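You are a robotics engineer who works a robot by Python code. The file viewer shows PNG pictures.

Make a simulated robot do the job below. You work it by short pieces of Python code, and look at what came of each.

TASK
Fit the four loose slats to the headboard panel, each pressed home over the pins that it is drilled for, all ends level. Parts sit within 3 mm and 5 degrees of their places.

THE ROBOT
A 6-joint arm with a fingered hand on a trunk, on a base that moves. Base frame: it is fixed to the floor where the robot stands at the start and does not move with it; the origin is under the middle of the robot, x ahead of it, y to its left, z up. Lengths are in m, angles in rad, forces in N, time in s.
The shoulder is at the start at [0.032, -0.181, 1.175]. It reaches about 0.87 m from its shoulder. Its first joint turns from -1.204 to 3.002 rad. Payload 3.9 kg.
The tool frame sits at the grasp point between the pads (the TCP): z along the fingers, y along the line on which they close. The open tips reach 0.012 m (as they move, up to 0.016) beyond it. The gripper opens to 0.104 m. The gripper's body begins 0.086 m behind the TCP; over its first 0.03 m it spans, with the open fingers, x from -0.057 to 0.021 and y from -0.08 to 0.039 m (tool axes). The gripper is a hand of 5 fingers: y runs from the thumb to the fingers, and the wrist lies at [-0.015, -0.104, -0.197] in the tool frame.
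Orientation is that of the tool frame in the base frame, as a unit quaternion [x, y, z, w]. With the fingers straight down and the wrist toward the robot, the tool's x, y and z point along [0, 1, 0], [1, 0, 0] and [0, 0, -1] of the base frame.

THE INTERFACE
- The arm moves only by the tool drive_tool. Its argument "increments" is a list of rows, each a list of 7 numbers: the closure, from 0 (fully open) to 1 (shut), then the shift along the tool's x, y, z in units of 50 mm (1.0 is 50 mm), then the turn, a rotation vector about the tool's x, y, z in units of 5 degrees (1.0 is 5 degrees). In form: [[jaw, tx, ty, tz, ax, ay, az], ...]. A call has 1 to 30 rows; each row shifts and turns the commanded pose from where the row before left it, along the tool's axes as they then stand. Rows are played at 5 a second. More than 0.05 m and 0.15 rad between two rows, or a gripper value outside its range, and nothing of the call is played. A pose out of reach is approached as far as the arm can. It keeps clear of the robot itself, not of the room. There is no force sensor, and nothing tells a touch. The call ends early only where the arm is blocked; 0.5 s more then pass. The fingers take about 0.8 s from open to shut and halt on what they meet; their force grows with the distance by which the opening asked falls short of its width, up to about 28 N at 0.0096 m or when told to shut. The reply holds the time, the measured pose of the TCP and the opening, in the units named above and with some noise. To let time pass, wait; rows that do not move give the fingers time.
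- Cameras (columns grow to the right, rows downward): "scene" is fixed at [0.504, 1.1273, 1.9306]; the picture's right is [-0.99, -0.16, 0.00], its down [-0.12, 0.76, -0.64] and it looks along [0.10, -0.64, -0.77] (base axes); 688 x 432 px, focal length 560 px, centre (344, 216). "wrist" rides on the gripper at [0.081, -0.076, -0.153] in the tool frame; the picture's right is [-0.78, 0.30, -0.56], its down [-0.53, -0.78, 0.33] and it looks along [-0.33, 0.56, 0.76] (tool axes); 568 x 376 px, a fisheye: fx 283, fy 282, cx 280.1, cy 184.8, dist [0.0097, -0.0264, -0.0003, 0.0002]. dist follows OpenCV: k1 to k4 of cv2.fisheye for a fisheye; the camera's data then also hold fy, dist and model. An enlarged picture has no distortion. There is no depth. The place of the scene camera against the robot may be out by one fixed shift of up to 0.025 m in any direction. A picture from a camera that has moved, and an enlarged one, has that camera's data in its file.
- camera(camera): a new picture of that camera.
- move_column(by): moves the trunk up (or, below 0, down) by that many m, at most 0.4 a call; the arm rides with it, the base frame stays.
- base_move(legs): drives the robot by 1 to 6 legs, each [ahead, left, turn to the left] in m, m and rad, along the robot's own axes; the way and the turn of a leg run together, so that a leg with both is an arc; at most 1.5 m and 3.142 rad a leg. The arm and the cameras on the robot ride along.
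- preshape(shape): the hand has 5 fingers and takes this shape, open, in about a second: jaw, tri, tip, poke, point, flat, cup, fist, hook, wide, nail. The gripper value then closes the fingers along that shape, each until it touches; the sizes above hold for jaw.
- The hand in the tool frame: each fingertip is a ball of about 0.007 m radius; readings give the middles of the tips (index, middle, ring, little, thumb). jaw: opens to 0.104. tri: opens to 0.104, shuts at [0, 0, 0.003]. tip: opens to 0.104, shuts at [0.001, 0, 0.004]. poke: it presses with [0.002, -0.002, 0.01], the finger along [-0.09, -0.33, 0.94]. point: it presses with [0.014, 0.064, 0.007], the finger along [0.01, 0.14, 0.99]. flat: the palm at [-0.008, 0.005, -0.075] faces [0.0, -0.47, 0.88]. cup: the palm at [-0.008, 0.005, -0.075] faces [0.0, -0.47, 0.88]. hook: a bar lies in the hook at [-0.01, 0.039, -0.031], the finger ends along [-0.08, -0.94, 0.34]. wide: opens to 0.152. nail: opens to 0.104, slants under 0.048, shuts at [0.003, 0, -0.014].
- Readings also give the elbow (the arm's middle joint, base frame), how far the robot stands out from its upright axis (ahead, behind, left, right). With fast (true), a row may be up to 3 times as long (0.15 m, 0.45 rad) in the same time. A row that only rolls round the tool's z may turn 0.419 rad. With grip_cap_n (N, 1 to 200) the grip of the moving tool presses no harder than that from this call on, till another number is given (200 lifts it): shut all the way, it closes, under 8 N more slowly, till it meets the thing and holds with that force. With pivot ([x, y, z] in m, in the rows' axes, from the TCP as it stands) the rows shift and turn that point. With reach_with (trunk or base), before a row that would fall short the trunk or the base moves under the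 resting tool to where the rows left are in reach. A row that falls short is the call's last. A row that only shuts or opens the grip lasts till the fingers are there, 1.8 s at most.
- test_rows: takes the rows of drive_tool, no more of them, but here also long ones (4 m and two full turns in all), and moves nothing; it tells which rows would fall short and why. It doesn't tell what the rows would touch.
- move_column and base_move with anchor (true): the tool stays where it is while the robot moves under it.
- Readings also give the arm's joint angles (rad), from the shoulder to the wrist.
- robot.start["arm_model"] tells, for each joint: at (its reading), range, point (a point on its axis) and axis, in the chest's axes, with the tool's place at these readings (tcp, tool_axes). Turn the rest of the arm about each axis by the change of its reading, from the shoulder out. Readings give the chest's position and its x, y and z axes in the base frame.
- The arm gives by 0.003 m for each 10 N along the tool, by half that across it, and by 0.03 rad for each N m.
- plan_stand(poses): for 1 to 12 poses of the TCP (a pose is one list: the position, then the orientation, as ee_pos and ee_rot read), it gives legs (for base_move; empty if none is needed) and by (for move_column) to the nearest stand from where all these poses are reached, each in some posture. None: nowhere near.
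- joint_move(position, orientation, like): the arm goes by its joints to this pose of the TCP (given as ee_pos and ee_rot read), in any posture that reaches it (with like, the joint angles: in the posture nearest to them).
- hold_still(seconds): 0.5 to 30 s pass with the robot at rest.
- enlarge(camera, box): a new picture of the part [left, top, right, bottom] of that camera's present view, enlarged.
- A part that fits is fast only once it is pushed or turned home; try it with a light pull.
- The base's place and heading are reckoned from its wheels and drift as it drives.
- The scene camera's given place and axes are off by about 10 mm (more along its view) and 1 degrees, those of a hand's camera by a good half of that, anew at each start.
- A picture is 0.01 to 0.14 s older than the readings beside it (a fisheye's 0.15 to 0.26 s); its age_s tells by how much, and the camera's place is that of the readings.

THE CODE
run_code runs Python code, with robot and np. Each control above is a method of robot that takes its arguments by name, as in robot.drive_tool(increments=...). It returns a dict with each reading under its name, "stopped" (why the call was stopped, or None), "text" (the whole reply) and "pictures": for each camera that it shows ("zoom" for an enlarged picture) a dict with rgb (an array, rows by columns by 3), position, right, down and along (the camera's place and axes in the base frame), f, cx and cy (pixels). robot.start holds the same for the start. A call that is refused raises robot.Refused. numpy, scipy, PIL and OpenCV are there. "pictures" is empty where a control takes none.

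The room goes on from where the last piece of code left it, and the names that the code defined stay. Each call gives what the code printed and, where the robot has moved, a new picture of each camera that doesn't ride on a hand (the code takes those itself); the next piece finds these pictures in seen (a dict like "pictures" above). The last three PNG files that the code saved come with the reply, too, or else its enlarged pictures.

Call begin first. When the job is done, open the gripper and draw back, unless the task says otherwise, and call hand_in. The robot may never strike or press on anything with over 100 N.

Request:
begin()

```text
The code runs in /workdir/runs/start0.
time: 0.0
ee_pos: [0.384, -0.2444, 1.0648]
ee_rot: [0.706, 0.708, 0.002, -0.001]
opening: 0.1037
shape: jaw
fingertips: [[0.0066, 0.0576, 0.0026], [-0.0105, 0.0588, 0.0041], [-0.0279, 0.0589, 0.0009], [-0.0427, 0.0575, -0.0192], [-0.0001, -0.058, 0.0018]]
joint angles: [0.791, 0.916, 0.0, 2.278, -2.059, 2.026, -2.529]
elbow: [0.1835, -0.4422, 1.0426]
trunk travel left (down, up): [-0.282, 0.175]
robot x, y, heading: [-0.0002, 0.003, 0.007]
stands out: [0.459, 0.284, 0.284, 0.528]
chest position: [-0.008, -0.005, 1.177]
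chest axes: [[0.9966, 0.0003, -0.0825], [0.0, 1.0, 0.0032], [0.0825, -0.0032, 0.9966]]
at 0 s; pictures: scene
```

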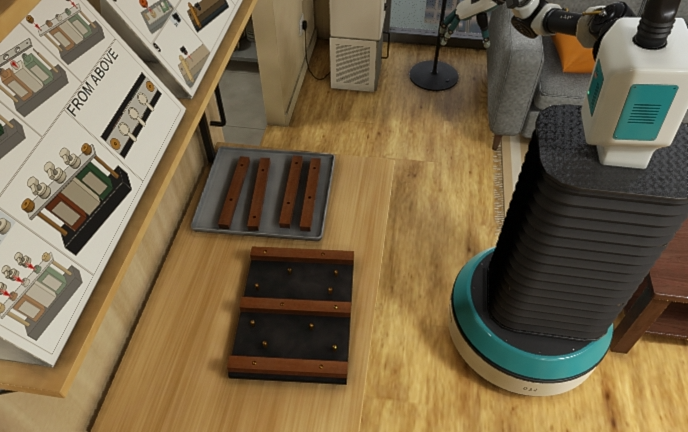

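```python
from PIL import Image
import cv2, json
print({k:v for k,v in robot.start.items() if k not in('pictures',)})
p=robot.start['pictures']['scene']
print({k:v for k,v in p.items() if k!='rgb'})
def save(p,n): Image.fromarray(np.asarray(p['rgb']).astype(np.uint8)).save(n)
z1=robot.enlarge(camera='scene',box=[200,235,380,395]); save(z1['pictures']['zoom'],'z1.png')
z2=robot.enlarge(camera='scene',box=[180,135,350,250]); save(z2['pictures']['zoom'],'z2.png')
w=robot.camera(camera='wrist'); save(w['pictures']['wrist'],'w.png')
print({k:v for k,v in z1['pictures']['zoom'].items() if k!='rgb'})
print({k:v for k,v in w['pictures']['wrist'].items() if k!='rgb'})
```

```text
{'stopped': None, 'text': 'time: 0.0\nee_pos: [0.384, -0.2444, 1.0648]\nee_rot: [0.706, 0.708, 0.002, -0.001]\nopening: 0.1037\nshape: jaw\nfingertips: [[0.0066, 0.0576, 0.0026], [-0.0105, 0.0588, 0.0041], [-0.0279, 0.0589, 0.0009], [-0.0427, 0.0575, -0.0192], [-0.0001, -0.058, 0.0018]]\njoint angles: [0.791, 0.916, 0.0, 2.278, -2.059, 2.026, -2.529]\nelbow: [0.1835, -0.4422, 1.0426]\ntrunk travel left (down, up): [-0.282, 0.175]\nrobot x, y, heading: [-0.0002, 0.003, 0.007]\nstands out: [0.459, 0.284, 0.284, 0.528]\nchest position: [-0.008, -0.005, 1.177]\nchest axes: [[0.9966, 0.0003, -0.0825], [0.0, 1.0, 0.0032], [0.0825, -0.0032, 0.9966]]', 'time': 0.0, 'ee_pos': [0.384, -0.2444, 1.0648], 'ee_rot': [0.706, 0.708, 0.002, -0.001], 'opening': 0.1037, 'shape': 'jaw', 'fingertips': [[0.0066, 0.0576, 0.0026], [-0.0105, 0.0588, 0.0041], [-0.0279, 0.0589, 0.0009], [-0.0427, 0.0575, -0.0192], [-0.0001, -0.058, 0.0018]], 'joint angles': [0.791, 0.916, 0.0, 2.278, -2.059, 2.026, -2.529], 'elbow': [0.1835, -0.4422, 1.0426], 'trunk travel left (down, up)': [-0.282, 0.175], 'robot x, y, heading': [-0.0002, 0.003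, 0.007], 'stands out': [0.459, 0.284, 0.284, 0.528], 'chest position': [-0.008, -0.005, 1.177], 'chest axes': [[0.9966, 0.0003, -0.0825], [0.0, 1.0, 0.0032], [0.0825, -0.0032, 0.9966]], 'arm_model': {'at': [0.79081, 0.91717, 0.0, 2.27835, -2.05879, 2.02703, -2.52968], 'range': [[-1.15192, 2.96706], [-0.40143, 2.56563], [0.0, 0.0], [0.03491, 2.51327], [-2.86234, 2.86234], [-2.00713, 2.00713], [-3.00197, 3.00197]], 'point': [[0.0387, -0.1078, 0.0013], [0.0387, -0.1775, 0.0016], [0.0816, -0.2565, -0.0406], [0.2028, -0.4407, -0.1177], [0.2508, -0.4084, -0.0343], [0.2764, -0.2511, 0.1102], [0.3131, -0.2512, 0.0692]], 'axis': [[-0.0003, -1.0, 0.0032], [-0.7026, -0.0021, -0.7116], [0.0, 0.0, 0.0], [-0.5651, -0.6062, 0.5597], [0.2528, 0.5185, 0.8168], [-0.4287, 0.8169, -0.3859], [0.6673, -0.0016, -0.7448]], 'slides': [False, False, False, False, False, False, False], 'tcp': [0.3971, -0.2366, -0.0776], 'tool_axes': [[-0.0011, 1.0, -0.0032], [0.9964, 0.0014, 0.0847], [0.0847, -0.0031, -0.9964]]}}
{'position': array([0.504 , 1.1273, 1.9306]), 'right': array([-0.9873, -0.1586,  0.    ]), 'down': array([-0.1214,  0.756 , -0.6432]), 'along': array([ 0.102 , -0.635 , -0.7657]), 'f': 560.4, 'cx': 344.0, 'cy': 216.0, 'age_s': 0.055}
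{'position': array([0.504 , 1.1273, 1.9306]), 'right': array([-0.9873, -0.1586,  0.    ]), 'down': array([-0.1214,  0.756 , -0.6432]), 'along': array([ 0.102 , -0.635 , -0.7657]), 'f': 1513.1, 'cx': 489.8, 'cy': -51.3, 'age_s': 0.055}
{'position': array([ 0.3084, -0.1631,  1.2166]), 'right': array([ 0.296 , -0.7782,  0.5539]), 'down': array([-0.7763, -0.5339, -0.3352]), 'along': array([ 0.5566, -0.3308, -0.7621]), 'f': 283.0, 'cx': 280.1, 'cy': 184.8, 'fy': 282.0, 'dist': array([ 0.0097, -0.0264, -0.0003,  0.0002]), 'model': 'fisheye', 'age_s': 0.154}
at 0 s; pictures: z1.png, z2.png, w.png
```

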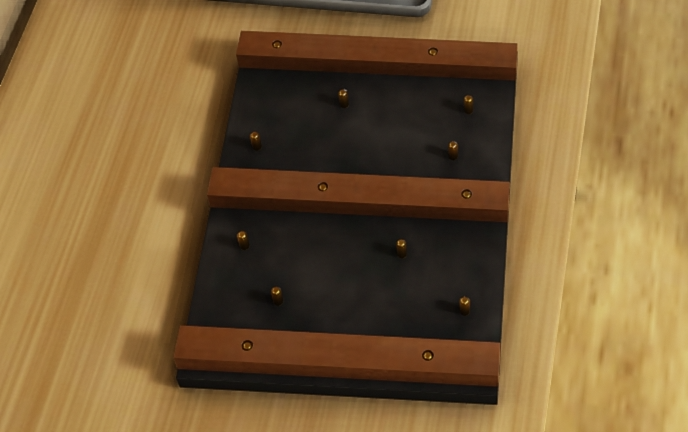

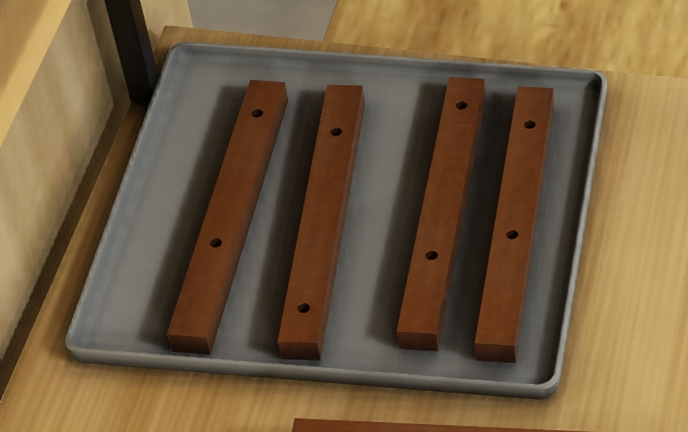

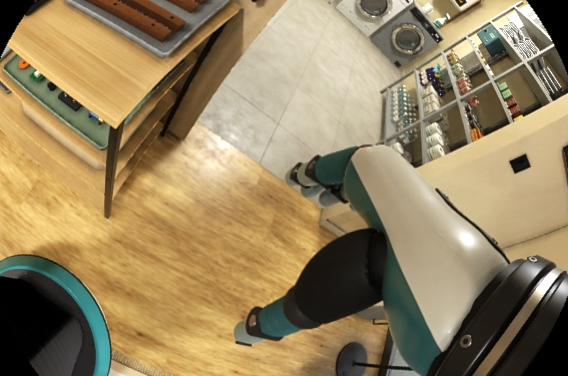

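```python
z=robot.enlarge(camera='scene',box=[0,0,260,380]); save(z['pictures']['zoom'],'z1.png')
def ray(p,u,v):
    if p.get('model')=='fisheye':
        K=np.array([[p['f'],0,p['cx']],[0,p['fy'],p['cy']],[0,0,1.]])
        xy=cv2.fisheye.undistortPoints(np.array([[[u,v]]],float),K,np.array(p['dist'],float).reshape(4,1))[0,0]
    else: xy=((u-p['cx'])/p['f'],(v-p['cy'])/p['f'])
    d=p['along']+xy[0]*p['right']+xy[1]*p['down']
    return np.array(p['position']),d/np.linalg.norm(d)
def onz(p,u,v,z):
    o,d=ray(p,u,v); return o+d*(z-o[2])/d[2]
def proj(p,X):
    X=np.atleast_2d(X)-p['position']; c=np.stack([X@p['right'],X@p['down'],X@p['along']],1)
    if p.get('model')=='fisheye':
        r=np.hypot(c[:,0],c[:,1]); th=np.arctan2(r,c[:,2]); k=p['dist']
        td=th*(1+k[0]*th**2+k[1]*th**4+k[2]*th**6+k[3]*th**8)
        return np.stack([p['cx']+p['f']*td*c[:,0]/r,p['cy']+p['fy']*td*c[:,1]/r],1)
    return np.stack([p['cx']+p['f']*c[:,0]/c[:,2],p['cy']+p['f']*c[:,1]/c[:,2]],1)
def tri(obs):
    A=np.zeros((3,3));b=np.zeros(3)
    rs=[ray(*o) for o in obs]
    for o,d in rs:
        M=np.eye(3)-np.outer(d,d);A+=M;b+=M@o
    X=np.linalg.solve(A,b)
    return X,[np.linalg.norm(np.cross(X-o,d)) for o,d in rs]
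S0=p; W0=w['pictures']['wrist']
np.set_printoptions(precision=4,suppress=True,linewidth=160)
print(tri([(S0,393,158),(W0,116,124)]))
print(tri([(S0,335,156),(W0,162,55)]))
Image.fromarray(W0['rgb']).crop((0,0,284,188)).resize((1136,752),Image.LANCZOS).save('w.png')
Image.fromarray(S0['rgb']).resize((1376,864),Image.LANCZOS).save('s.png')
```

```text
(array([ 0.5391, -0.0385,  0.8018]), [np.float64(0.011725779484584073), np.float64(0.011725779484584331)])
(array([ 0.7081, -0.0097,  0.8137]), [np.float64(0.006715633709473315), np.float64(0.006715633709473441)])
at 0 s; pictures: z1.png, w.png, s.png
```

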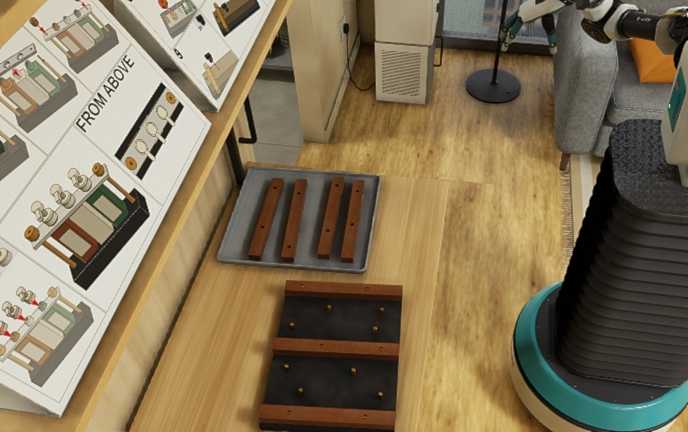

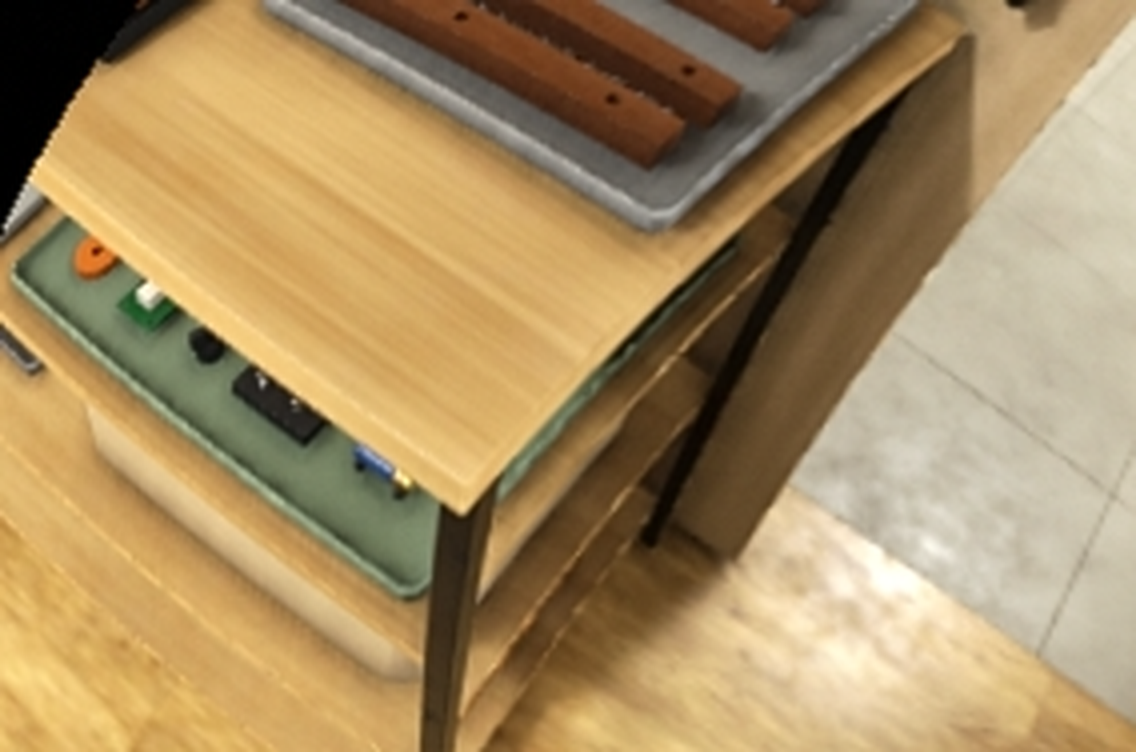

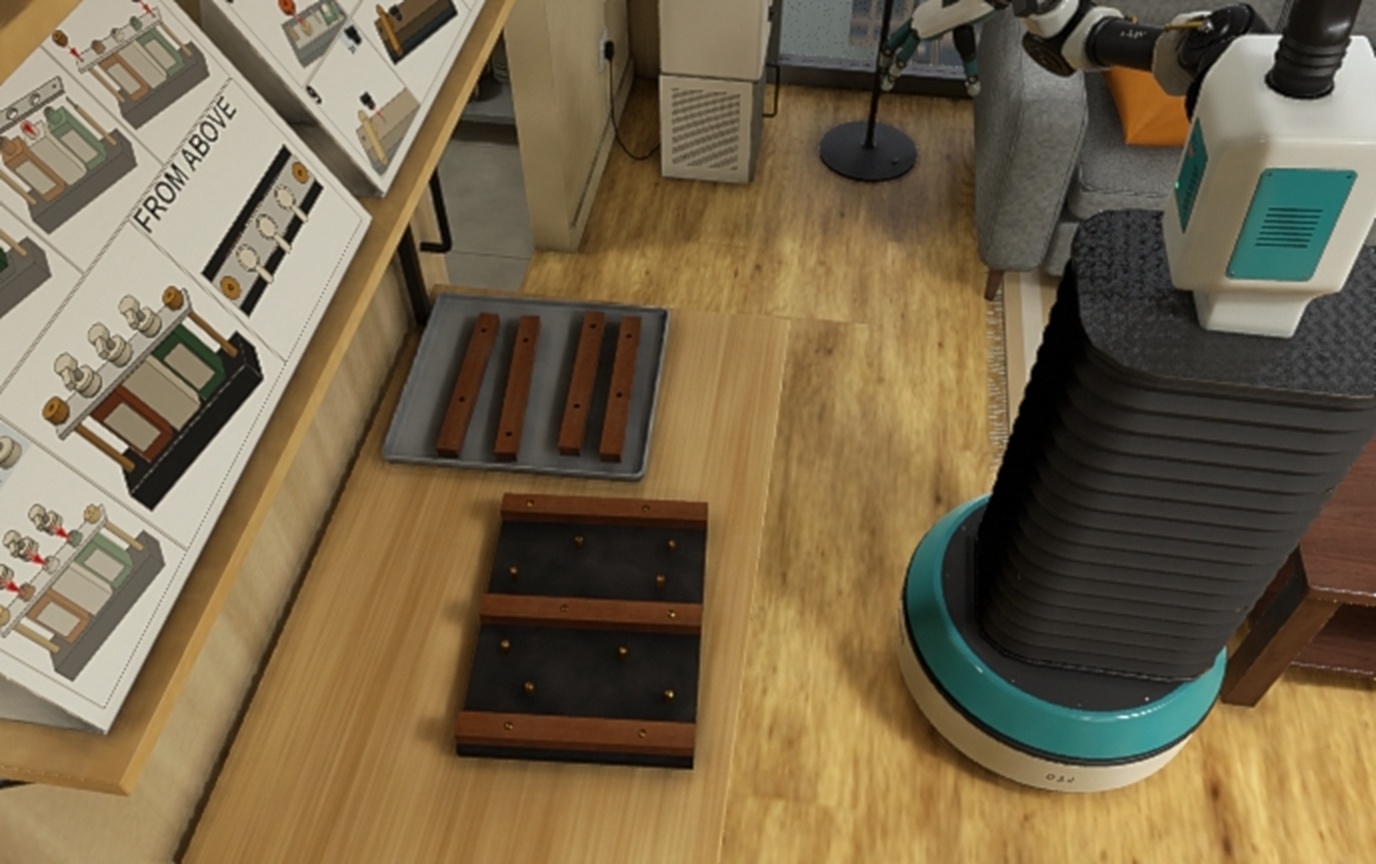

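```python
for n,(u,v) in dict(tablecorner=(393,158),tablefront=(361,430),tableback=(92,430),post=(213,163),trayA=(219,147),trayB=(334,154),trayC=(322,239),trayD=(192,231)).items():
    print(n,onz(S0,u,v,0.80))
for n,(u,v) in dict(pA=(252,247),pB=(354,252),pC=(347,362),pD=(229,356)).items(): print(n,onz(S0,u,v,0.84))
for n,(u,v) in dict(s1a=(245,157),s1b=(226,224),s2a=(265,158),s2b=(254,226),s3a=(297,156),s3b=(285,224),s4a=(315,159),s4b=(306,227)).items(): print(n,onz(S0,u,v,0.825))
for z in (1.1,1.2,1.3,1.4): print(z,onz(S0,66,384,z),onz(S0,203,112,z),onz(S0,252,5,z))
from scipy.spatial.transform import Rotation as Rot
def Rdown(yaw):
    # tool y direction angle in the base frame = yaw
    y=np.array([np.cos(yaw),np.sin(yaw),0]);z=np.array([0,0,-1.]);return np.stack([np.cross(y,z),y,z],1)
def pose(P,R): return list(map(float,P))+list(map(float,Rot.from_matrix(R).as_quat()))
for yw in (0,90,-90,180):
    for nm,P in (('tray1',[0.87,0.12,0.82]),('tray4',[0.72,0.12,0.82]),('panelA',[0.70,0.38,0.83]),('panelB',[0.70,0.58,0.83])):
        r=robot.plan_stand(poses=[pose(P,Rdown(np.radians(yw)))])
        print(yw,nm,r['text'])
```

```text
tablecorner [ 0.5497 -0.0486  0.8   ]
tablefront [0.5327 0.7348 0.8   ]
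tableback [1.0625 0.8199 0.8   ]
post [1.0562 0.0536 0.8   ]
trayA [ 1.0593 -0.0135  0.8   ]
trayB [ 0.7206 -0.0379  0.8   ]
trayC [0.6978 0.2741 0.8   ]
trayD [1.0333 0.3016 0.8   ]
pA [0.8543 0.3554 0.84  ]
pB [0.6075 0.331  0.84  ]
pC [0.5801 0.6144 0.84  ]
pD [0.8269 0.6404 0.84  ]
s1a [0.9621 0.0398 0.825 ]
s1b [0.9437 0.2843 0.825 ]
s2a [0.9053 0.0347 0.825 ]
s2b [0.8716 0.2794 0.825 ]
s3a [0.8178 0.0125 0.825 ]
s3b [0.7954 0.2605 0.825 ]
s4a [0.7652 0.0163 0.825 ]
s4b [0.7406 0.2616 0.825 ]
1.1 [0.9853 0.8416 1.1   ] [0.9833 0.1822 1.1   ] [ 0.9955 -0.2905  1.1   ]
1.2 [0.9273 0.876  1.2   ] [0.9256 0.296  1.2   ] [ 0.9363 -0.1198  1.2   ]
1.3 [0.8694 0.9104 1.3   ] [0.8679 0.4098 1.3   ] [0.8772 0.0509 1.3   ]
1.4 [0.8114 0.9448 1.4   ] [0.8102 0.5236 1.4   ] [0.818  0.2216 1.4   ]
0 tray1 legs: [[0.15, 0.075, 0.0], [0.0, 0.0, 0.262]]
by: -0.2
0 tray4 legs: [[0.075, 0.0, 0.0], [0.0, 0.0, 0.262]]
by: -0.1
0 panelA legs: [[0.075, 0.15, 0.0], [0.0, 0.0, 0.524]]
by: -0.1
0 panelB legs: [[0.075, 0.45, 0.0], [0.0, 0.0, 0.262]]
by: -0.1
90 tray1 legs: [[0.225, 0.15, 0.0], [0.0, 0.0, 0.524]]
by: -0.1
90 tray4 legs: [[0.225, 0.075, 0.0]]
by: 0.0
90 panelA legs: [[0.225, 0.225, 0.0], [0.0, 0.0, 0.262]]
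by: 0.0
90 panelB legs: [[0.225, 0.375, 0.0], [0.0, 0.0, 0.262]]
by: 0.0
-90 tray1 legs: [[0.225, 0.3, 0.0], [0.0, 0.0, 0.524]]
by: -0.1
-90 tray4 legs: [[0.225, 0.375, 0.0]]
by: 0.0
-90 panelA legs: [[0.225, 0.6, 0.0]]
by: 0.1
-90 panelB legs: [[0.15, 0.45, 0.0], [0.0, 0.0, 1.047]]
by: 0.0
180 tray1 legs: [[0.225, 0.075, 0.0], [0.0, 0.0, 1.047]]
by: -0.2
180 tray4 legs: [[0.15, 0.15, 0.0], [0.0, 0.0, 0.524]]
by: -0.2
180 panelA legs: [[0.15, 0.15, 0.0], [0.0, 0.0, 1.047]]
by: -0.2
180 panelB legs: [[0.225, 0.3, 0.0], [0.0, 0.0, 1.047]]
by: -0.1
at 0 s; pictures: scene
```

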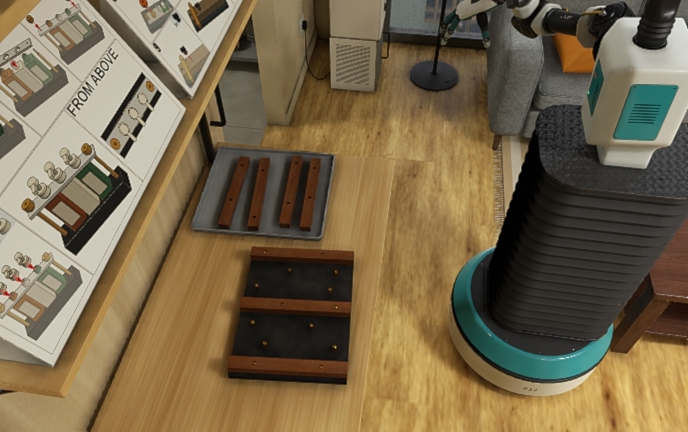

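```python
Z1=z1['pictures']['zoom'];Z2=z2['pictures']['zoom']
zt=0.825
sl={1:[((250,81),(287,82)),((168,335),(208,337)),(257,113),(216,243)],
2:[((327,85),(364,86)),((278,342),(319,344)),(336,131.5),(303.5,308)],
3:[((448,77.5),(485,79)),((397,333),(437,335)),(461.5,105),(431.5,255.5)],
4:[((517,87),(554,88)),((475,344),(516,346)),(530,124.5),(512,234.5)]}
for k,(a,b,h1,h2) in sl.items():
    A=[onz(Z2,*q,zt) for q in a];B=[onz(Z2,*q,zt) for q in b]
    a0=np.mean(A,0);b0=np.mean(B,0);L=np.linalg.norm(b0-a0);d=(b0-a0)/L;c=(a0+b0)/2
    print(k,'c',c,'L',L,'w',np.linalg.norm(A[0]-A[1]),np.linalg.norm(B[0]-B[1]),'ang',np.degrees(np.arctan2(d[1],d[0])),[round((onz(Z2,*h,zt)-c)@d,4) for h in (h1,h2)])
zp=0.84
cA=[onz(Z1,*q,zp) for q in ((241,31),(517,43),(499,371),(175,353))]
print(cA)
c=np.mean(cA,0);ex=(cA[0]-cA[1]+cA[3]-cA[2]);ex/=np.linalg.norm(ex);ey=np.cross([0,0,1],ex)
print(c,np.degrees(np.arctan2(ex[1],ex[0])))
for q in ((277,44),(433,51),(343,92),(468,98),(254,134),(453,144),(322,187),(466,194),(241,234),(401,242),(276,290),(465,299),(247,345),(428,355)):
    X=onz(Z1,*q,zp)-c;print(q,round(X@ex,4),round(X@ey,4))
```

```text
1 c [0.9562 0.1627 0.825 ] L 0.24848510594769643 w 0.027995992305578584 0.027388617735962056 ang 93.02071215134312 [np.float64(-0.0904), np.float64(0.0395)]
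2 c [0.8893 0.1572 0.825 ] L 0.249038425040972 w 0.027921469828293206 0.027927855805455478 ang 96.98521975571931 [np.float64(-0.076), np.float64(0.0937)]
3 c [0.8066 0.136  0.825 ] L 0.2496668899614822 w 0.028025617428863028 0.02728832751718453 ang 94.4599128801634 [np.float64(-0.0961), np.float64(0.0538)]
4 c [0.7527 0.1372 0.825 ] L 0.24917843383650953 w 0.027834691738746156 0.027801494134194894 ang 94.74975162375699 [np.float64(-0.0854), np.float64(0.0241)]
[array([0.8551, 0.3539, 0.84  ]), array([0.6078, 0.3278, 0.84  ]), array([0.5757, 0.637 , 0.84  ]), array([0.8239, 0.662 , 0.84  ])]
[0.7156 0.4952 0.84  ] 5.898340810466601
(277, 44) 0.0897 -0.1422
(433, 51) -0.0501 -0.1424
(343, 92) 0.0247 -0.0939
(468, 98) -0.0846 -0.0938
(254, 134) 0.0954 -0.0465
(453, 144) -0.0749 -0.046
(322, 187) 0.0308 0.0021
(466, 194) -0.0892 0.002
(241, 234) 0.0909 0.0496
(401, 242) -0.0396 0.0496
(276, 290) 0.0551 0.0976
(465, 299) -0.0947 0.097
(247, 345) 0.0706 0.1452
(428, 355) -0.0695 0.1455
at 0 s; pictures: none, as the robot has not moved
```

```python
AM=robot.start['arm_model']
q0=np.array(AM['at']);RG=np.array(AM['range']);PT=np.array(AM['point']);AX=np.array(AM['axis'])
T0=np.array(AM['tcp']);TA=np.array(AM['tool_axes']).T
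act=[0,1,3,4,5,6]
def fk(q,full=False):
    R=np.eye(3);t=np.zeros(3);pts=[];axs=[]
    for i in range(7):
        pts.append(R@PT[i]+t);axs.append(R@AX[i])
        if i==2: continue
        Ri=Rot.from_rotvec(AX[i]/np.linalg.norm(AX[i])*(q[i]-q0[i])).as_matrix()
        t=t+R@(PT[i]-Ri@PT[i]);R=R@Ri
    if full: return R@T0+t,R@TA,np.array(pts),np.array(axs)
    return R@T0+t,R@TA
def ik(P,R,q,it=60):
    q=np.array(q,float)
    for _ in range(it):
        p,r,pts,axs=fk(q,True)
        e=np.r_[P-p,0.3*Rot.from_matrix(R@r.T).as_rotvec()]
        if np.linalg.norm(e)<1e-4: return q,True
        J=np.array([np.r_[np.cross(axs[i],p-pts[i]),0.3*axs[i]] for i in act]).T
        dq=J.T@np.linalg.solve(J@J.T+1e-4*np.eye(6),e)
        m=np.abs(dq).max()
        if m>0.4: dq*=0.4/m
        q[act]+=dq;q=np.clip(q,RG[:,0],RG[:,1])
    return q,False
CP=np.array(robot.start['chest position']);CA=np.array(robot.start['chest axes']).T
p_,r_=fk(q0);print(CP+CA@p_,CA@r_)
def margin(q): return min(min(q[i]-RG[i,0],RG[i,1]-q[i]) for i in act)
def chest(bx,by,h,dz):
    Rz=Rot.from_euler('z',h).as_matrix()
    return np.array([bx,by,0])+Rz@(CP+[0,0,dz]),Rz@CA
rng=np.random.default_rng(0)
def allik(P,R,ch,n=12):
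    cp,ca=ch;Pl=ca.T@(P-cp);Rl=ca.T@R;sols=[]
    for k in range(n):
        q=q0 if k==0 else rng.uniform(RG[:,0],RG[:,1])
        q,ok=ik(Pl,Rl,q)
        if ok and not any(np.abs(q-s).max()<0.05 for s in sols): sols.append(q)
    return sols
import time;t=time.time()
for yw in (-135,-90,-45,0,45,90,135):
  for P in ([0.5,-0.3,0.83],[0.55,-0.05,0.83],[0.65,-0.18,0.83]):
    print(yw,P,[np.round(s,2).tolist() for s in allik(np.array(P),Rdown(np.radians(yw)),chest(0,0,0,0),8)])
print(time.time()-t)
```

```text
[ 0.3813 -0.2412  1.0661] [[-0.0014  1.      0.0022]
 [ 1.      0.0014  0.0001]
 [ 0.0001  0.0022 -1.    ]]
-135 [0.5, -0.3, 0.83] []
-135 [0.55, -0.05, 0.83] []
-135 [0.65, -0.18, 0.83] []
-90 [0.5, -0.3, 0.83] [[0.57, -0.09, 0.0, 1.5, -0.78, -1.9, 1.32]]
-90 [0.55, -0.05, 0.83] []
-90 [0.65, -0.18, 0.83] [[1.19, -0.25, 0.0, 0.33, -0.74, -1.61, 1.83], [1.12, -0.1, 0.0, 0.73, 2.43, 1.78, -1.63]]
-45 [0.5, -0.3, 0.83] []
-45 [0.55, -0.05, 0.83] []
-45 [0.65, -0.18, 0.83] [[0.81, -0.24, 0.0, 1.07, -0.69, -1.4, 0.89]]
0 [0.5, -0.3, 0.83] [[0.3, 0.72, 0.0, 1.79, -2.47, 1.32, -2.99], [-0.91, 2.37, 0.0, 1.9, -0.12, -0.38, 2.48], [0.29, 0.31, 0.0, 1.99, 0.28, -1.54, 0.12]]
0 [0.55, -0.05, 0.83] []
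0 [0.65, -0.18, 0.83] []
45 [0.5, -0.3, 0.83] [[-0.91, 2.44, 0.0, 1.87, 1.37, 0.28, 0.38], [0.42, 0.71, 0.0, 1.45, -1.97, 1.39, 2.29]]
45 [0.55, -0.05, 0.83] [[0.57, 0.02, 0.0, 1.54, -2.68, 1.54, 2.45], [0.57, -0.32, 0.0, 1.66, 0.12, -1.66, -0.67]]
45 [0.65, -0.18, 0.83] [[0.87, 0.05, 0.0, 1.17, 0.49, -1.49, -0.73]]
90 [0.5, -0.3, 0.83] [[0.67, 0.46, 0.0, 1.47, 1.15, -1.99, -1.3], [0.71, 0.56, 0.0, 1.05, -2.04, 1.87, 1.45], [-1.12, 2.51, 0.0, 1.34, 0.4, 0.94, 0.71]]
90 [0.55, -0.05, 0.83] [[0.78, -0.18, 0.0, 1.36, 0.55, -1.93, -1.23]]
90 [0.65, -0.18, 0.83] []
135 [0.5, -0.3, 0.83] []
135 [0.55, -0.05, 0.83] []
135 [0.65, -0.18, 0.83] []
2.901822328567505
at 0 s; pictures: none, as the robot has not moved
```

```python
AXn=AX/np.maximum(np.linalg.norm(AX,axis=1,keepdims=True),1e-9)
def skew(a): return np.array([[0,-a[2],a[1]],[a[2],0,-a[0]],[-a[1],a[0],0]])
KK=[skew(a) for a in AXn]
def bfk(Q):
    n=len(Q);R=np.tile(np.eye(3),(n,1,1));t=np.zeros((n,3));pts=[];axs=[]
    for i in act:
        pts.append(R@PT[i]+t);axs.append(R@AXn[i])
        a=(Q[:,i]-q0[i])[:,None,None]
        Ri=np.eye(3)+np.sin(a)*KK[i]+(1-np.cos(a))*(KK[i]@KK[i])
        t=t+np.einsum('nij,nj->ni',R,PT[i]-Ri@PT[i]);R=R@Ri
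    return R@T0+t,R@TA,np.stack(pts,1),np.stack(axs,1)
def bik(P,R,Q,it=40):
    Q=Q.copy()
    for _ in range(it):
        p,r,pts,axs=bfk(Q)
        e=np.c_[P-p,0.3*Rot.from_matrix(R@r.transpose(0,2,1)).as_rotvec()]
        J=np.concatenate([np.cross(axs,p[:,None]-pts),0.3*axs],2).transpose(0,2,1)
        dq=(J.transpose(0,2,1)@np.linalg.solve(J@J.transpose(0,2,1)+1e-4*np.eye(6),e[...,None]))[...,0]
        m=np.abs(dq).max(1,keepdims=True);dq*=np.minimum(1,0.4/np.maximum(m,1e-9))
        Q[:,act]+=dq;Q=np.clip(Q,RG[:,0],RG[:,1])
    return Q,np.linalg.norm(e,axis=1)<5e-4
def bmargin(Q):
    M=np.minimum(Q-RG[:,0],RG[:,1]-Q); M[:,3]=np.minimum(Q[:,3]-0.3,RG[3,1]-Q[:,3]); return M[:,act].min(1)
qB=np.array([0.6,0.2,0,1.5,0.2,-1.5,0.]);qA=np.array([0.5,0.6,0,1.5,-2.2,1.4,2.3])
def evalst(stands,poses,seed=qB):
    Pl=[];Rl=[]
    for s in stands:
        cp,ca=chest(*s)
        for P,R in poses: Pl.append(ca.T@(np.array(P)-cp));Rl.append(ca.T@R)
    Q,ok=bik(np.array(Pl),np.array(Rl),np.tile(seed,(len(Pl),1)))
    m=np.where(ok,bmargin(Q),-1).reshape(len(stands),-1)
    return m,Q.reshape(len(stands),len(poses),7)
stands=[(bx,by,np.radians(h),dz) for bx in (0.1,0.16,0.22) for by in np.arange(-0.1,1.0,0.1) for h in range(-75,76,15) for dz in (-0.1,0,0.08,0.16)]
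def pp(c,yaw): return [([c[0],c[1],z],Rdown(np.radians(yaw))) for z in (0.815,0.92)]
cs={1:(0.956,0.163),2:(0.889,0.157),3:(0.807,0.136),4:(0.753,0.137)}
rows={'A':(0.725,0.40),'B':(0.72,0.447),'C':(0.71,0.543),'D':(0.706,0.59)}
t=time.time()
res={}
for nm,ps in dict(p1=pp(cs[1],3),p2=pp(cs[2],7),p3=pp(cs[3],5),p4=pp(cs[4],5),A=pp(rows['A'],-84),B=pp(rows['B'],-84),C=pp(rows['C'],96),D=pp(rows['D'],-84)).items():
    m,Q=evalst(stands,ps);res[nm]=(m.min(1),Q);o=np.argsort(-m.min(1))[:3]
    print(nm,[(np.round(stands[i],2).tolist(),round(m[i].min(),2)) for i in o],Q[o[0],0])
for a,b in (('p4','A'),('p2','B'),('p3','D'),('p1','C')):
    m=np.minimum(res[a][0],res[b][0]);o=np.argsort(-m)[:4];print(a,b,[(np.round(stands[i],2).tolist(),round(m[i],2)) for i in o])
print(time.time()-t)
```

```text
p1 [([0.22, 0.5, 0.52, 0.0], np.float64(0.87)), ([0.22, 0.1, 1.05, 0.16], np.float64(0.85)), ([0.22, 0.0, 1.31, 0.16], np.float64(0.85))] [ 0.3121  0.9984  0.      1.2407  0.8197 -0.9838  0.2346]
p2 [([0.16, 0.5, 0.52, 0.0], np.float64(0.96)), ([0.22, 0.4, 0.52, 0.16], np.float64(0.92)), ([0.16, 0.1, 1.05, 0.16], np.float64(0.92))] [ 0.2584  1.0483  0.      1.2556  0.9262 -0.9461  0.1598]
p3 [([0.22, 0.6, 0.26, 0.08], np.float64(0.95)), ([0.1, 0.4, 0.52, 0.08], np.float64(0.92)), ([0.1, 0.2, 0.79, 0.16], np.float64(0.89))] [ 0.1068  0.9568  0.      1.3283  0.9861 -0.8111 -0.0334]
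p4 [([0.16, 0.6, 0.26, 0.08], np.float64(0.97)), ([0.16, 0.5, 0.26, 0.16], np.float64(0.91)), ([0.1, 0.4, 0.52, 0.16], np.float64(0.87))] [ 0.1462  0.9359  0.      1.3016  0.9739 -0.8303 -0.0571]
A [([0.1, 0.9, 0.52, 0.08], np.float64(0.52)), ([0.16, 0.9, 0.26, 0.16], np.float64(0.46)), ([0.22, 0.9, 0.0, 0.16], np.float64(0.46))] [ 0.1917  0.9264  0.      1.0087  0.2929 -1.3697  1.6827]
B [([0.1, 0.9, 0.52, 0.16], np.float64(0.46)), ([0.16, 0.8, 0.0, 0.16], np.float64(0.41)), ([0.22, 0.8, 0.52, 0.16], np.float64(0.39))] [ 0.3172  0.7176  0.      0.8038  0.0622 -1.2434  1.7182]
C [([0.16, 0.2, 1.31, 0.16], np.float64(0.86)), ([0.1, 0.4, 1.05, 0.16], np.float64(0.86)), ([0.1, 0.2, 1.31, 0.08], np.float64(0.84))] [ 0.2088  0.6364  0.      1.3457  0.9906 -0.9631 -0.6222]
D [([0.16, 0.9, 0.0, 0.16], np.float64(0.35)), ([0.1, 0.9, 0.0, 0.08], np.float64(0.3)), ([0.1, 0.9, 0.26, 0.16], np.float64(0.3))] [ 0.5977 -0.0425  0.      0.8635 -0.6962 -1.3728  1.6261]
p4 A [([0.16, 0.5, 0.26, 0.16], np.float64(0.19)), ([0.16, 0.6, 0.26, 0.16], np.float64(0.18)), ([0.1, 0.6, 0.0, 0.0], np.float64(0.15)), ([0.22, 0.7, 0.0, 0.08], np.float64(0.14))]
p2 B [([0.16, 0.4, 0.52, 0.16], np.float64(0.05)), ([0.16, 0.5, 0.26, 0.08], np.float64(0.04)), ([0.22, 0.5, 0.26, 0.16], np.float64(0.03)), ([0.1, 0.4, 0.26, 0.0], np.float64(0.02))]
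p3 D [([0.16, 0.5, 0.52, 0.16], np.float64(0.05)), ([0.16, 0.6, 0.52, 0.16], np.float64(0.01)), ([0.22, 0.7, 0.26, 0.08], np.float64(0.0)), ([0.22, 0.9, 0.26, -0.1], np.float64(-1.0))]
p1 C [([0.16, 0.2, 1.05, 0.16], np.float64(0.6)), ([0.16, 0.1, 1.05, 0.08], np.float64(0.54)), ([0.22, 0.4, 0.79, 0.16], np.float64(0.51)), ([0.22, 0.1, 1.05, 0.08], np.float64(0.48))]
4.903151988983154
at 0 s; pictures: none, as the robot has not moved
```

```python
ST={'r':robot.start}
def upd(r):
    if 'ee_pos' in r: ST['r']=r
    if r.get('stopped'): print('STOPPED',r['stopped'])
    return r
def cur():
    r=ST['r'];return np.array(r['ee_pos']),Rot.from_quat(r['ee_rot']).as_matrix()
def curchest():
    r=ST['r'];return np.array(r['chest position']),np.array(r['chest axes']).T
def show(r=None):
    r=r or ST['r'];P=np.array(r['ee_pos']);R=Rot.from_quat(r['ee_rot']).as_matrix()
    print('t',r['time'],'P',P,'yaw %.2f'%np.degrees(np.arctan2(R[1,1],R[0,1])),'z',R[:,2],'open',r['opening'],'q',r['joint angles'],'elb',r['elbow'],'base',r['robot x, y, heading'])
def sols(P,R,ch=None,n=60):
    cp,ca=ch or curchest();Q=rng.uniform(RG[:,0],RG[:,1],(n,7));Q[0]=ST['r']['joint angles'];Q[1]=qB;Q[2]=qA
    Q,ok=bik(np.tile(ca.T@(np.array(P)-cp),(n,1)),np.tile(ca.T@R,(n,1,1)),Q,60);out=[]
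    for q in Q[ok]:
        if not any(np.abs(q-s).max()<0.05 for s in out): out.append(q)
    return out
r=upd(robot.move_column(by=0.12));print(r['text'])
def Rt(yaw,tilt=0,side=0):
    # tilt>0: fingers swing toward tool +y (forward)
    return Rdown(np.radians(yaw))@Rot.from_euler('xy',[-tilt,side],degrees=True).as_matrix()
for P,R in (([0.45,-0.15,1.15],Rt(90,30)),([0.45,-0.2,1.15],Rt(45,30)),([0.45,-0.2,1.15],Rt(90,45)),([0.45,-0.3,1.1],Rt(90,30))):
    print(P,[np.round(s,2).tolist() for s in sols(P,R)])
```

```text
time: 2.0
ee_pos: [0.3819, -0.2447, 1.1827]
ee_rot: [0.706, 0.708, 0.006, 0.001]
opening: 0.1037
shape: jaw
fingertips: [[0.0066, 0.0576, 0.0026], [-0.0105, 0.0588, 0.0041], [-0.0279, 0.0589, 0.0009], [-0.0427, 0.0575, -0.0192], [-0.0001, -0.058, 0.0018]]
joint angles: [0.719, 0.862, 0.0, 2.234, -2.129, 2.028, -2.59]
elbow: [0.1748, -0.4341, 1.1546]
trunk travel left (down, up): [-0.402, 0.055]
robot x, y, heading: [-0.0002, 0.003, 0.007]
stands out: [0.458, 0.284, 0.284, 0.517]
chest position: [-0.0267, -0.0053, 1.298]
chest axes: [[0.9999, 0.0, -0.0104], [0.0, 1.0, 0.0033], [0.0104, -0.0033, 0.9999]]
[0.45, -0.15, 1.15] [[0.65, 0.54, 0.0, 1.85, 1.84, -1.74, -0.69], [0.69, 0.45, 0.0, 1.42, -1.48, 1.84, 2.06], [-0.78, 2.52, 0.0, 1.79, 0.71, 1.12, 0.68]]
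[0.45, -0.2, 1.15] [[0.16, 1.04, 0.0, 2.36, 1.32, -0.89, -0.03], [0.24, 1.0, 0.0, 1.95, -1.52, 0.92, 2.63], [-0.42, 2.3, 0.0, 1.98, -2.07, -0.43, -2.32], [-0.34, 2.15, 0.0, 2.36, 1.92, 0.25, -0.17]]
[0.45, -0.2, 1.15] [[0.57, 0.73, 0.0, 1.65, 2.18, -1.6, -0.94], [0.61, 0.56, 0.0, 1.26, -1.17, 1.78, 1.88], [-0.92, 2.39, 0.0, 1.62, 0.74, 1.42, 0.61]]
[0.45, -0.3, 1.1] [[0.63, 0.81, 0.0, 1.46, 2.02, -1.85, -1.09], [0.68, 0.7, 0.0, 1.03, -1.37, 1.97, 1.66], [-1.01, 2.52, 0.0, 1.11, -2.46, -1.59, -2.25], [-0.98, 2.28, 0.0, 1.36, 0.46, 1.43, 0.71]]
at 2 s; pictures: scene
```

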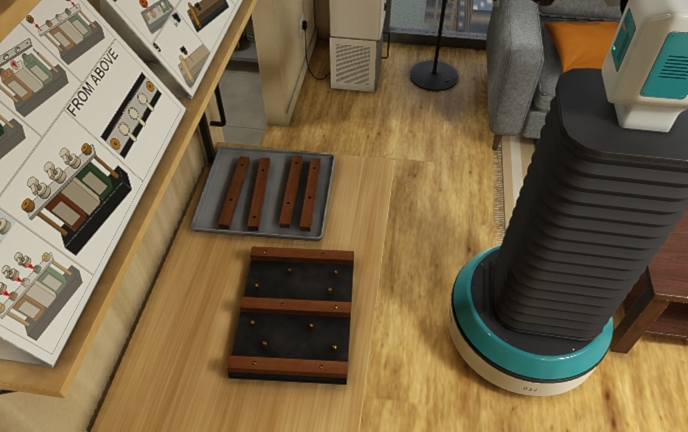

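```python
def jm(P,R,like=None):
    k=dict(position=list(map(float,P)),orientation=list(map(float,Rot.from_matrix(R).as_quat())))
    if like is not None:k['like']=list(map(float,like))
    r=upd(robot.joint_move(**k));show();return r
def wpic(n='w.png',s=2):
    r=upd(robot.camera(camera='wrist'));p=r['pictures']['wrist']
    if n: Image.fromarray(p['rgb']).resize((568*s,376*s),Image.LANCZOS).save(n)
    return p
r=jm([0.45,-0.15,1.15],Rt(90,30),[0.65, 0.54, 0.0, 1.85, 1.84, -1.74, -0.69])
robot.hold_still(seconds=0.5)
W1=wpic()
print(robot.camera(camera='wrist').keys())
```

```text
t 7.6 P [ 0.4501 -0.1501  1.1507] yaw 89.91 z [ 0.0025  0.5019 -0.8649] open 0.1037 q [-0.78, 2.524, 0.0, 1.796, 0.721, 1.114, 0.667] elb [0.2237, -0.374, 1.4708] base [-0.0002, 0.003, 0.007]
dict_keys(['stopped', 'text', 'taken', 'pictures'])
at 8 s; pictures: scene, w.png
```

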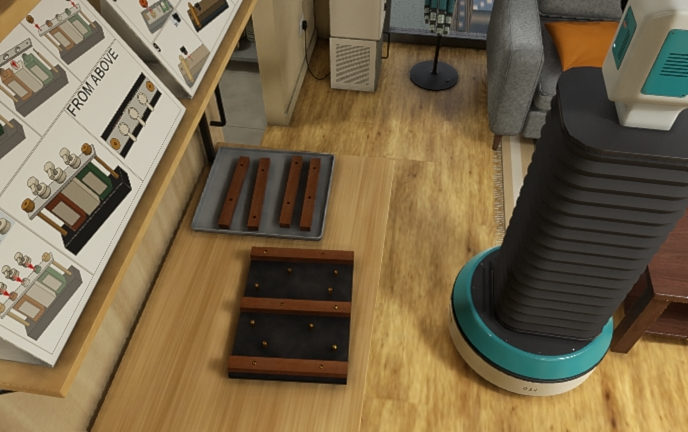

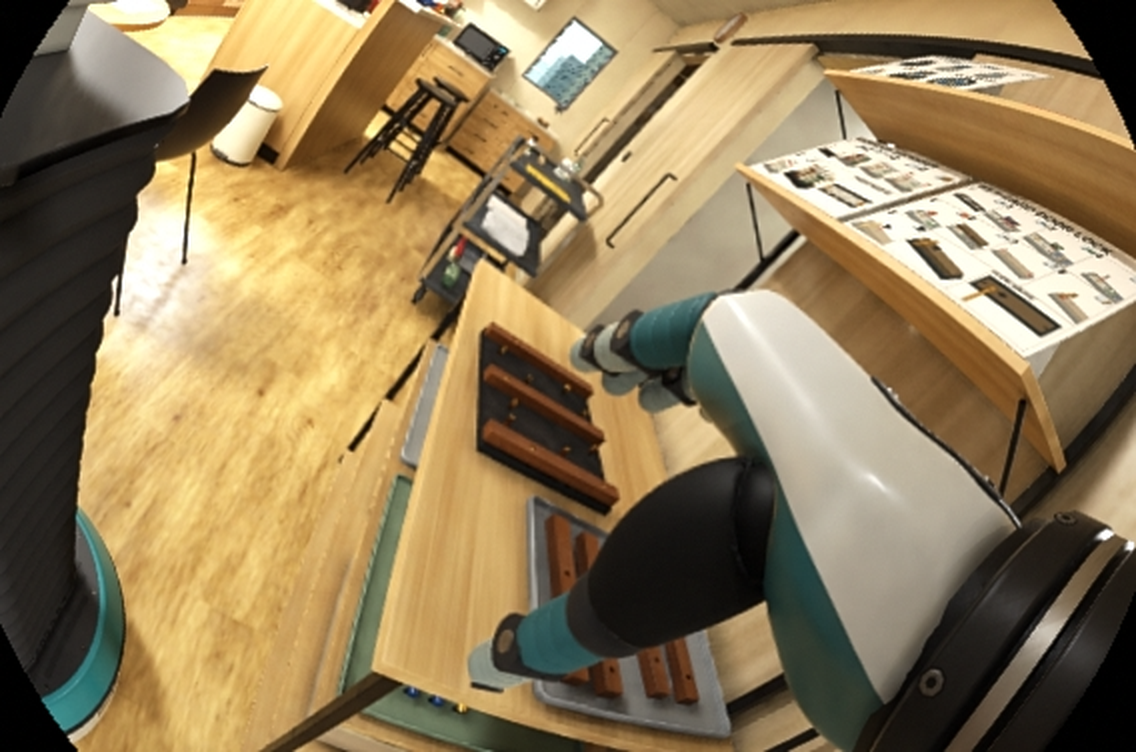

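```python
print('shelf corner',tri([(S0,66,384),(W1,737/2,165/2)]))
print('table corner',tri([(S0,393,158),(W1,374/2,668/2)]),tri([(W0,116,124),(W1,374/2,668/2)]))
print('panel near',tri([(S0,354,252),(W1,488/2,420/2)]))
for n,(u,v) in dict(chair1=(185,262),chair2=(118,315),trolley=(416,298),stool=(390,202),bin=(235,165),leg=(350,448)).items(): print(n,onz(W1,u/2,v/2,0))
print('table far',onz(W1,480/2,258/2,0.8))
o,d=ray(W1,1026/2,362/2);print(o,d,[o+d*(x-o[0])/d[0] for x in (0.85,0.9,0.95)])
o,d=ray(W1,825/2,70/2);print([o+d*(x-o[0])/d[0] for x in (0.85,0.9,0.95)])
```

```text
shelf corner (array([0.8271, 0.9349, 1.3631]), [np.float64(0.00526567646056268), np.float64(0.005265676460562634)])
table corner (array([ 0.5398, -0.0488,  0.7954]), [np.float64(0.010392298788583313), np.float64(0.010392298788583228)]) (array([ 0.5452, -0.0256,  0.7594]), [np.float64(0.0038068552566202273), np.float64(0.0038068552566203288)])
panel near (array([0.5977, 0.3371, 0.8437]), [np.float64(0.00965452830843283), np.float64(0.009654528308432875)])
chair1 [-0.3208  1.4185  0.    ]
chair2 [-0.3122  0.9816  0.    ]
trolley [0.5415 2.259  0.    ]
stool [0.0943 3.2031 0.    ]
bin [-0.6532  2.3442  0.    ]
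leg [0.5584 1.0755 0.    ]
table far [0.5235 0.9935 0.8   ]
[ 0.3699 -0.2925  1.2423] [0.7918 0.5711 0.2164] [array([0.85  , 0.0538, 1.3735]), array([0.9   , 0.0898, 1.3872]), array([0.95  , 0.1259, 1.4009])]
[array([0.85  , 1.0135, 1.7045]), array([0.9   , 1.1495, 1.7526]), array([0.95  , 1.2855, 1.8007])]
at 8 s; pictures: none, as the robot has not moved
```

```python
def chest(bx,by,h,dz):
    Rz=Rot.from_euler('z',h).as_matrix()
    f=min(dz/0.12,1.15)
    cp=np.array([-0.008-0.0187*f,-0.008,1.177+dz]);ca=Rot.from_euler('y',0.0825-0.072*f).as_matrix()
    return np.array([bx,by,0])+Rz@cp,Rz@ca
stands=[(bx,by,np.radians(h),dz) for bx in (0.1,0.2) for by in np.arange(0.0,1.25,0.1) for h in range(-90,91,15) for dz in (-0.1,0,0.08,0.16)]
seeds=dict(B=qB,A=qA,A2=np.array([0.5,0.3,0,1.2,2.6,1.4,-1.6]),C=np.array([-0.7,2.2,0,1.4,0.3,0.6,0.5]),C2=np.array([-0.5,2.0,0,1.4,0.,-0.6,1.5]))
res={}
for sn,sd in seeds.items():
  for nm,ps in dict(p1=pp(cs[1],3),p2=pp(cs[2],7),p4=pp(cs[4],5),A=pp(rows['A'],-84),C=pp(rows['C'],96),D=pp(rows['D'],-84)).items():
    m,Q=evalst(stands,ps,sd);res[sn,nm]=(m.min(1),Q);o=np.argsort(-m.min(1))[:2]
    print(sn,nm,[(np.round(stands[i],2).tolist(),float(round(m[i].min(),2))) for i in o],np.round(Q[o[0],0],2))
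```

```text
B p1 [([0.2, 0.3, 0.79, 0.08], 0.92), ([0.2, 0.5, 0.52, 0.0], 0.79)] [ 0.14  0.82  0.    1.27  0.45 -0.93  0.65]
B p2 [([0.2, 0.5, 0.52, 0.08], 0.95), ([0.1, 0.3, 0.79, 0.0], 0.88)] [ 0.08  0.94  0.    1.25  0.84 -0.79  0.19]
B p4 [([0.1, 0.4, 0.52, 0.16], 0.94), ([0.1, 0.3, 0.52, 0.16], 0.83)] [ 0.08  0.65  0.    1.24  0.46 -0.76  0.34]
B A [([0.2, 1.0, 0.26, 0.0], 0.5), ([0.2, 1.0, 0.26, 0.08], 0.47)] [ 0.16  1.03  0.    1.31  0.38 -1.48  1.55]
B C [([0.2, 0.1, 1.57, 0.16], 0.94), ([0.1, 0.3, 1.31, 0.16], 0.93)] [ 0.11  0.69  0.    1.25  0.95 -0.83 -0.42]
B D [([0.2, 1.2, 0.26, 0.08], 0.52), ([0.2, 1.1, 0.26, 0.16], 0.42)] [ 0.18  0.86  0.    1.08  0.22 -1.29  1.51]
A p1 [([0.2, 0.6, 0.52, -0.1], 0.28), ([0.2, 0.5, 0.26, -0.1], 0.16)] [-0.82  1.83  0.    0.73 -0.15  0.58  2.33]
A p2 [([0.2, 0.6, 0.26, -0.1], 0.33), ([0.2, 0.6, 0.0, -0.1], 0.29)] [ 0.82  1.01  0.    0.84 -2.1   1.19  2.64]
A p4 [([0.2, 0.7, 0.0, -0.1], 0.47), ([0.2, 0.6, -0.26, 0.0], 0.39)] [ 0.79  0.99  0.    0.91 -2.    1.26  2.48]
A A [([0.2, 0.5, 1.05, 0.16], 0.25), ([0.1, 0.5, 1.05, 0.16], 0.19)] [-0.32  0.96  0.    1.54 -2.55  1.76 -0.62]
A C [([0.2, 0.5, 0.79, 0.16], 0.86), ([0.1, 0.4, 1.05, 0.08], 0.81)] [ 0.01  0.65  0.    1.23 -1.8   1.08  1.79]
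A D [([0.1, 0.7, 1.05, 0.16], 0.26), ([0.1, 0.4, 1.57, 0.16], 0.16)] [-0.14  0.97  0.    1.25 -2.6   1.67 -0.85]
A2 p1 [([0.1, 0.0, -1.57, -0.1], -1.0), ([0.1, 0.0, -1.57, 0.0], -1.0)] [-1.15 -0.4   0.    2.5  -2.86  1.21 -3.  ]
A2 p2 [([0.1, 0.0, -1.57, -0.1], -1.0), ([0.1, 0.0, -1.57, 0.0], -1.0)] [-1.15 -0.4   0.    2.51 -2.86  1.27 -3.  ]
A2 p4 [([0.2, 0.0, 0.26, 0.16], 0.08), ([0.1, 0.0, 0.26, 0.0], 0.03)] [ 0.43 -0.24  0.    1.11  2.71  0.94 -2.79]
A2 A [([0.2, 0.9, -0.52, 0.0], 0.28), ([0.2, 0.8, -0.26, 0.08], 0.25)] [ 1.08 -0.07  0.    0.73  2.57  1.38 -2.14]
A2 C [([0.1, 0.7, 0.79, 0.16], 0.76), ([0.1, 0.8, 0.79, 0.16], 0.39)] [ 0.01  0.94  0.    1.07  1.68 -1.2  -1.52]
A2 D [([0.1, 1.0, -0.26, 0.0], 0.3), ([0.2, 0.9, -0.26, 0.16], 0.27)] [ 1.11  0.02  0.    0.69  2.56  1.47 -1.97]
C p1 [([0.2, 0.6, 0.52, -0.1], 0.33), ([0.2, 0.2, 0.79, 0.0], 0.16)] [-0.82  1.83  0.    0.73 -0.15  0.58  2.33]
C p2 [([0.2, 0.0, 1.31, 0.16], 0.71), ([0.2, 0.6, 0.26, -0.1], 0.32)] [-0.15  0.75  0.    1.32  0.13 -0.97  1.31]
C p4 [([0.2, 0.7, 0.0, -0.1], 0.36), ([0.1, 0.6, 0.26, -0.1], 0.35)] [-0.79  2.07  0.    1.13  0.07  0.48  1.94]
C A [([0.2, 1.0, 0.26, 0.08], 0.47), ([0.1, 0.7, 0.52, -0.1], 0.44)] [ 0.29  0.8   0.    0.99  0.14 -1.29  1.46]
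C C [([0.1, 0.2, 1.57, 0.16], 0.7), ([0.1, 0.5, 0.79, -0.1], 0.69)] [-0.12  0.98  0.    1.15  1.52 -0.69 -0.75]
C D [([0.2, 1.2, 0.26, 0.08], 0.52), ([0.1, 0.9, 0.52, -0.1], 0.38)] [ 0.18  0.86  0.    1.08  0.22 -1.29  1.51]
C2 p1 [([0.2, 0.5, 0.52, -0.1], 0.67), ([0.2, 0.2, 0.79, -0.1], 0.61)] [-0.48  1.89  0.    1.4   1.59 -0.42  0.6 ]
C2 p2 [([0.2, 0.6, 0.52, 0.08], 0.6), ([0.2, 0.0, 1.05, -0.1], 0.52)] [ 0.19  1.03  0.    0.9   1.2  -0.74 -0.25]
C2 p4 [([0.1, 0.5, 0.52, 0.16], 0.78), ([0.1, 0.6, 0.26, -0.1], 0.5)] [ 0.04  0.82  0.    1.08  0.8  -0.63  0.11]
C2 A [([0.2, 1.1, 0.26, -0.1], 0.61), ([0.2, 0.8, 0.26, -0.1], 0.43)] [ 0.29  1.28  0.    1.09  0.62 -1.4   1.33]
C2 C [([0.2, 0.7, 0.52, 0.08], 0.59), ([0.2, 0.1, 1.57, 0.08], 0.57)] [-0.09  0.98  0.    1.75  1.54 -1.22 -1.12]
C2 D [([0.1, 1.1, 0.26, -0.1], 0.4), ([0.1, 1.2, 0.26, -0.1], 0.35)] [-0.66  2.16  0.    1.52  1.44 -1.03  2.16]
at 8 s; pictures: none, as the robot has not moved
```

```python
for P,R in (([0.45,-0.35,1.05],Rt(0,15)),([0.45,-0.4,1.1],Rt(10,20)),([0.5,-0.35,1.1],Rt(0,25))):
    print(P,[np.round(s,2).tolist() for s in sols(P,R)])
```

```text
[0.45, -0.35, 1.05] [[-0.43, 1.47, 0.0, 2.25, 0.34, -0.73, 1.22], [-0.2, 1.12, 0.0, 2.28, 0.5, -0.98, 0.78], [-0.15, 1.53, 0.0, 2.01, -2.24, 0.67, -2.39], [-0.48, 2.17, 0.0, 2.11, -2.82, 0.46, -1.25]]
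[0.45, -0.4, 1.1] []
[0.5, -0.35, 1.1] [[-0.51, 1.74, 0.0, 2.11, -0.06, -0.55, 1.79], [0.05, 0.87, 0.0, 2.22, 0.46, -1.06, 0.56], [0.08, 1.31, 0.0, 1.96, -2.28, 0.75, -2.58]]
at 8 s; pictures: none, as the robot has not moved
```

```python
try:
    r=jm([0.5,-0.35,1.1],Rt(0,25),[0.05, 0.87, 0.0, 2.22, 0.46, -1.06, 0.56]);print(r['text'])
except robot.Refused as e: print('refused',e)
W2=wpic()
```

```text
t 12.9 P [ 0.5008 -0.3499  1.0995] yaw 0.19 z [ 0.4239 -0.0008 -0.9057] open 0.1037 q [0.073, 0.852, 0.0, 2.231, 0.459, -1.091, 0.539] elb [0.0581, -0.4342, 1.0859] base [-0.0002, 0.003, 0.007]
time: 12.9
ee_pos: [0.5008, -0.3499, 1.0995]
ee_rot: [0.689, 0.691, 0.153, 0.154]
opening: 0.1037
shape: jaw
fingertips: [[0.0066, 0.0576, 0.0026], [-0.0105, 0.0588, 0.0041], [-0.0279, 0.0589, 0.0009], [-0.0427, 0.0575, -0.0192], [-0.0001, -0.058, 0.0018]]
joint angles: [0.073, 0.852, 0.0, 2.231, 0.459, -1.091, 0.539]
elbow: [0.0581, -0.4342, 1.0859]
trunk travel left (down, up): [-0.402, 0.055]
robot x, y, heading: [-0.0002, 0.003, 0.007]
stands out: [0.565, 0.284, 0.284, 0.514]
chest position: [-0.0284, -0.0044, 1.3001]
chest axes: [[1.0, 0.0, -0.0089], [0.0, 1.0, 0.0034], [0.0089, -0.0034, 1.0]]
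at 13 s; pictures: scene, w.png
```

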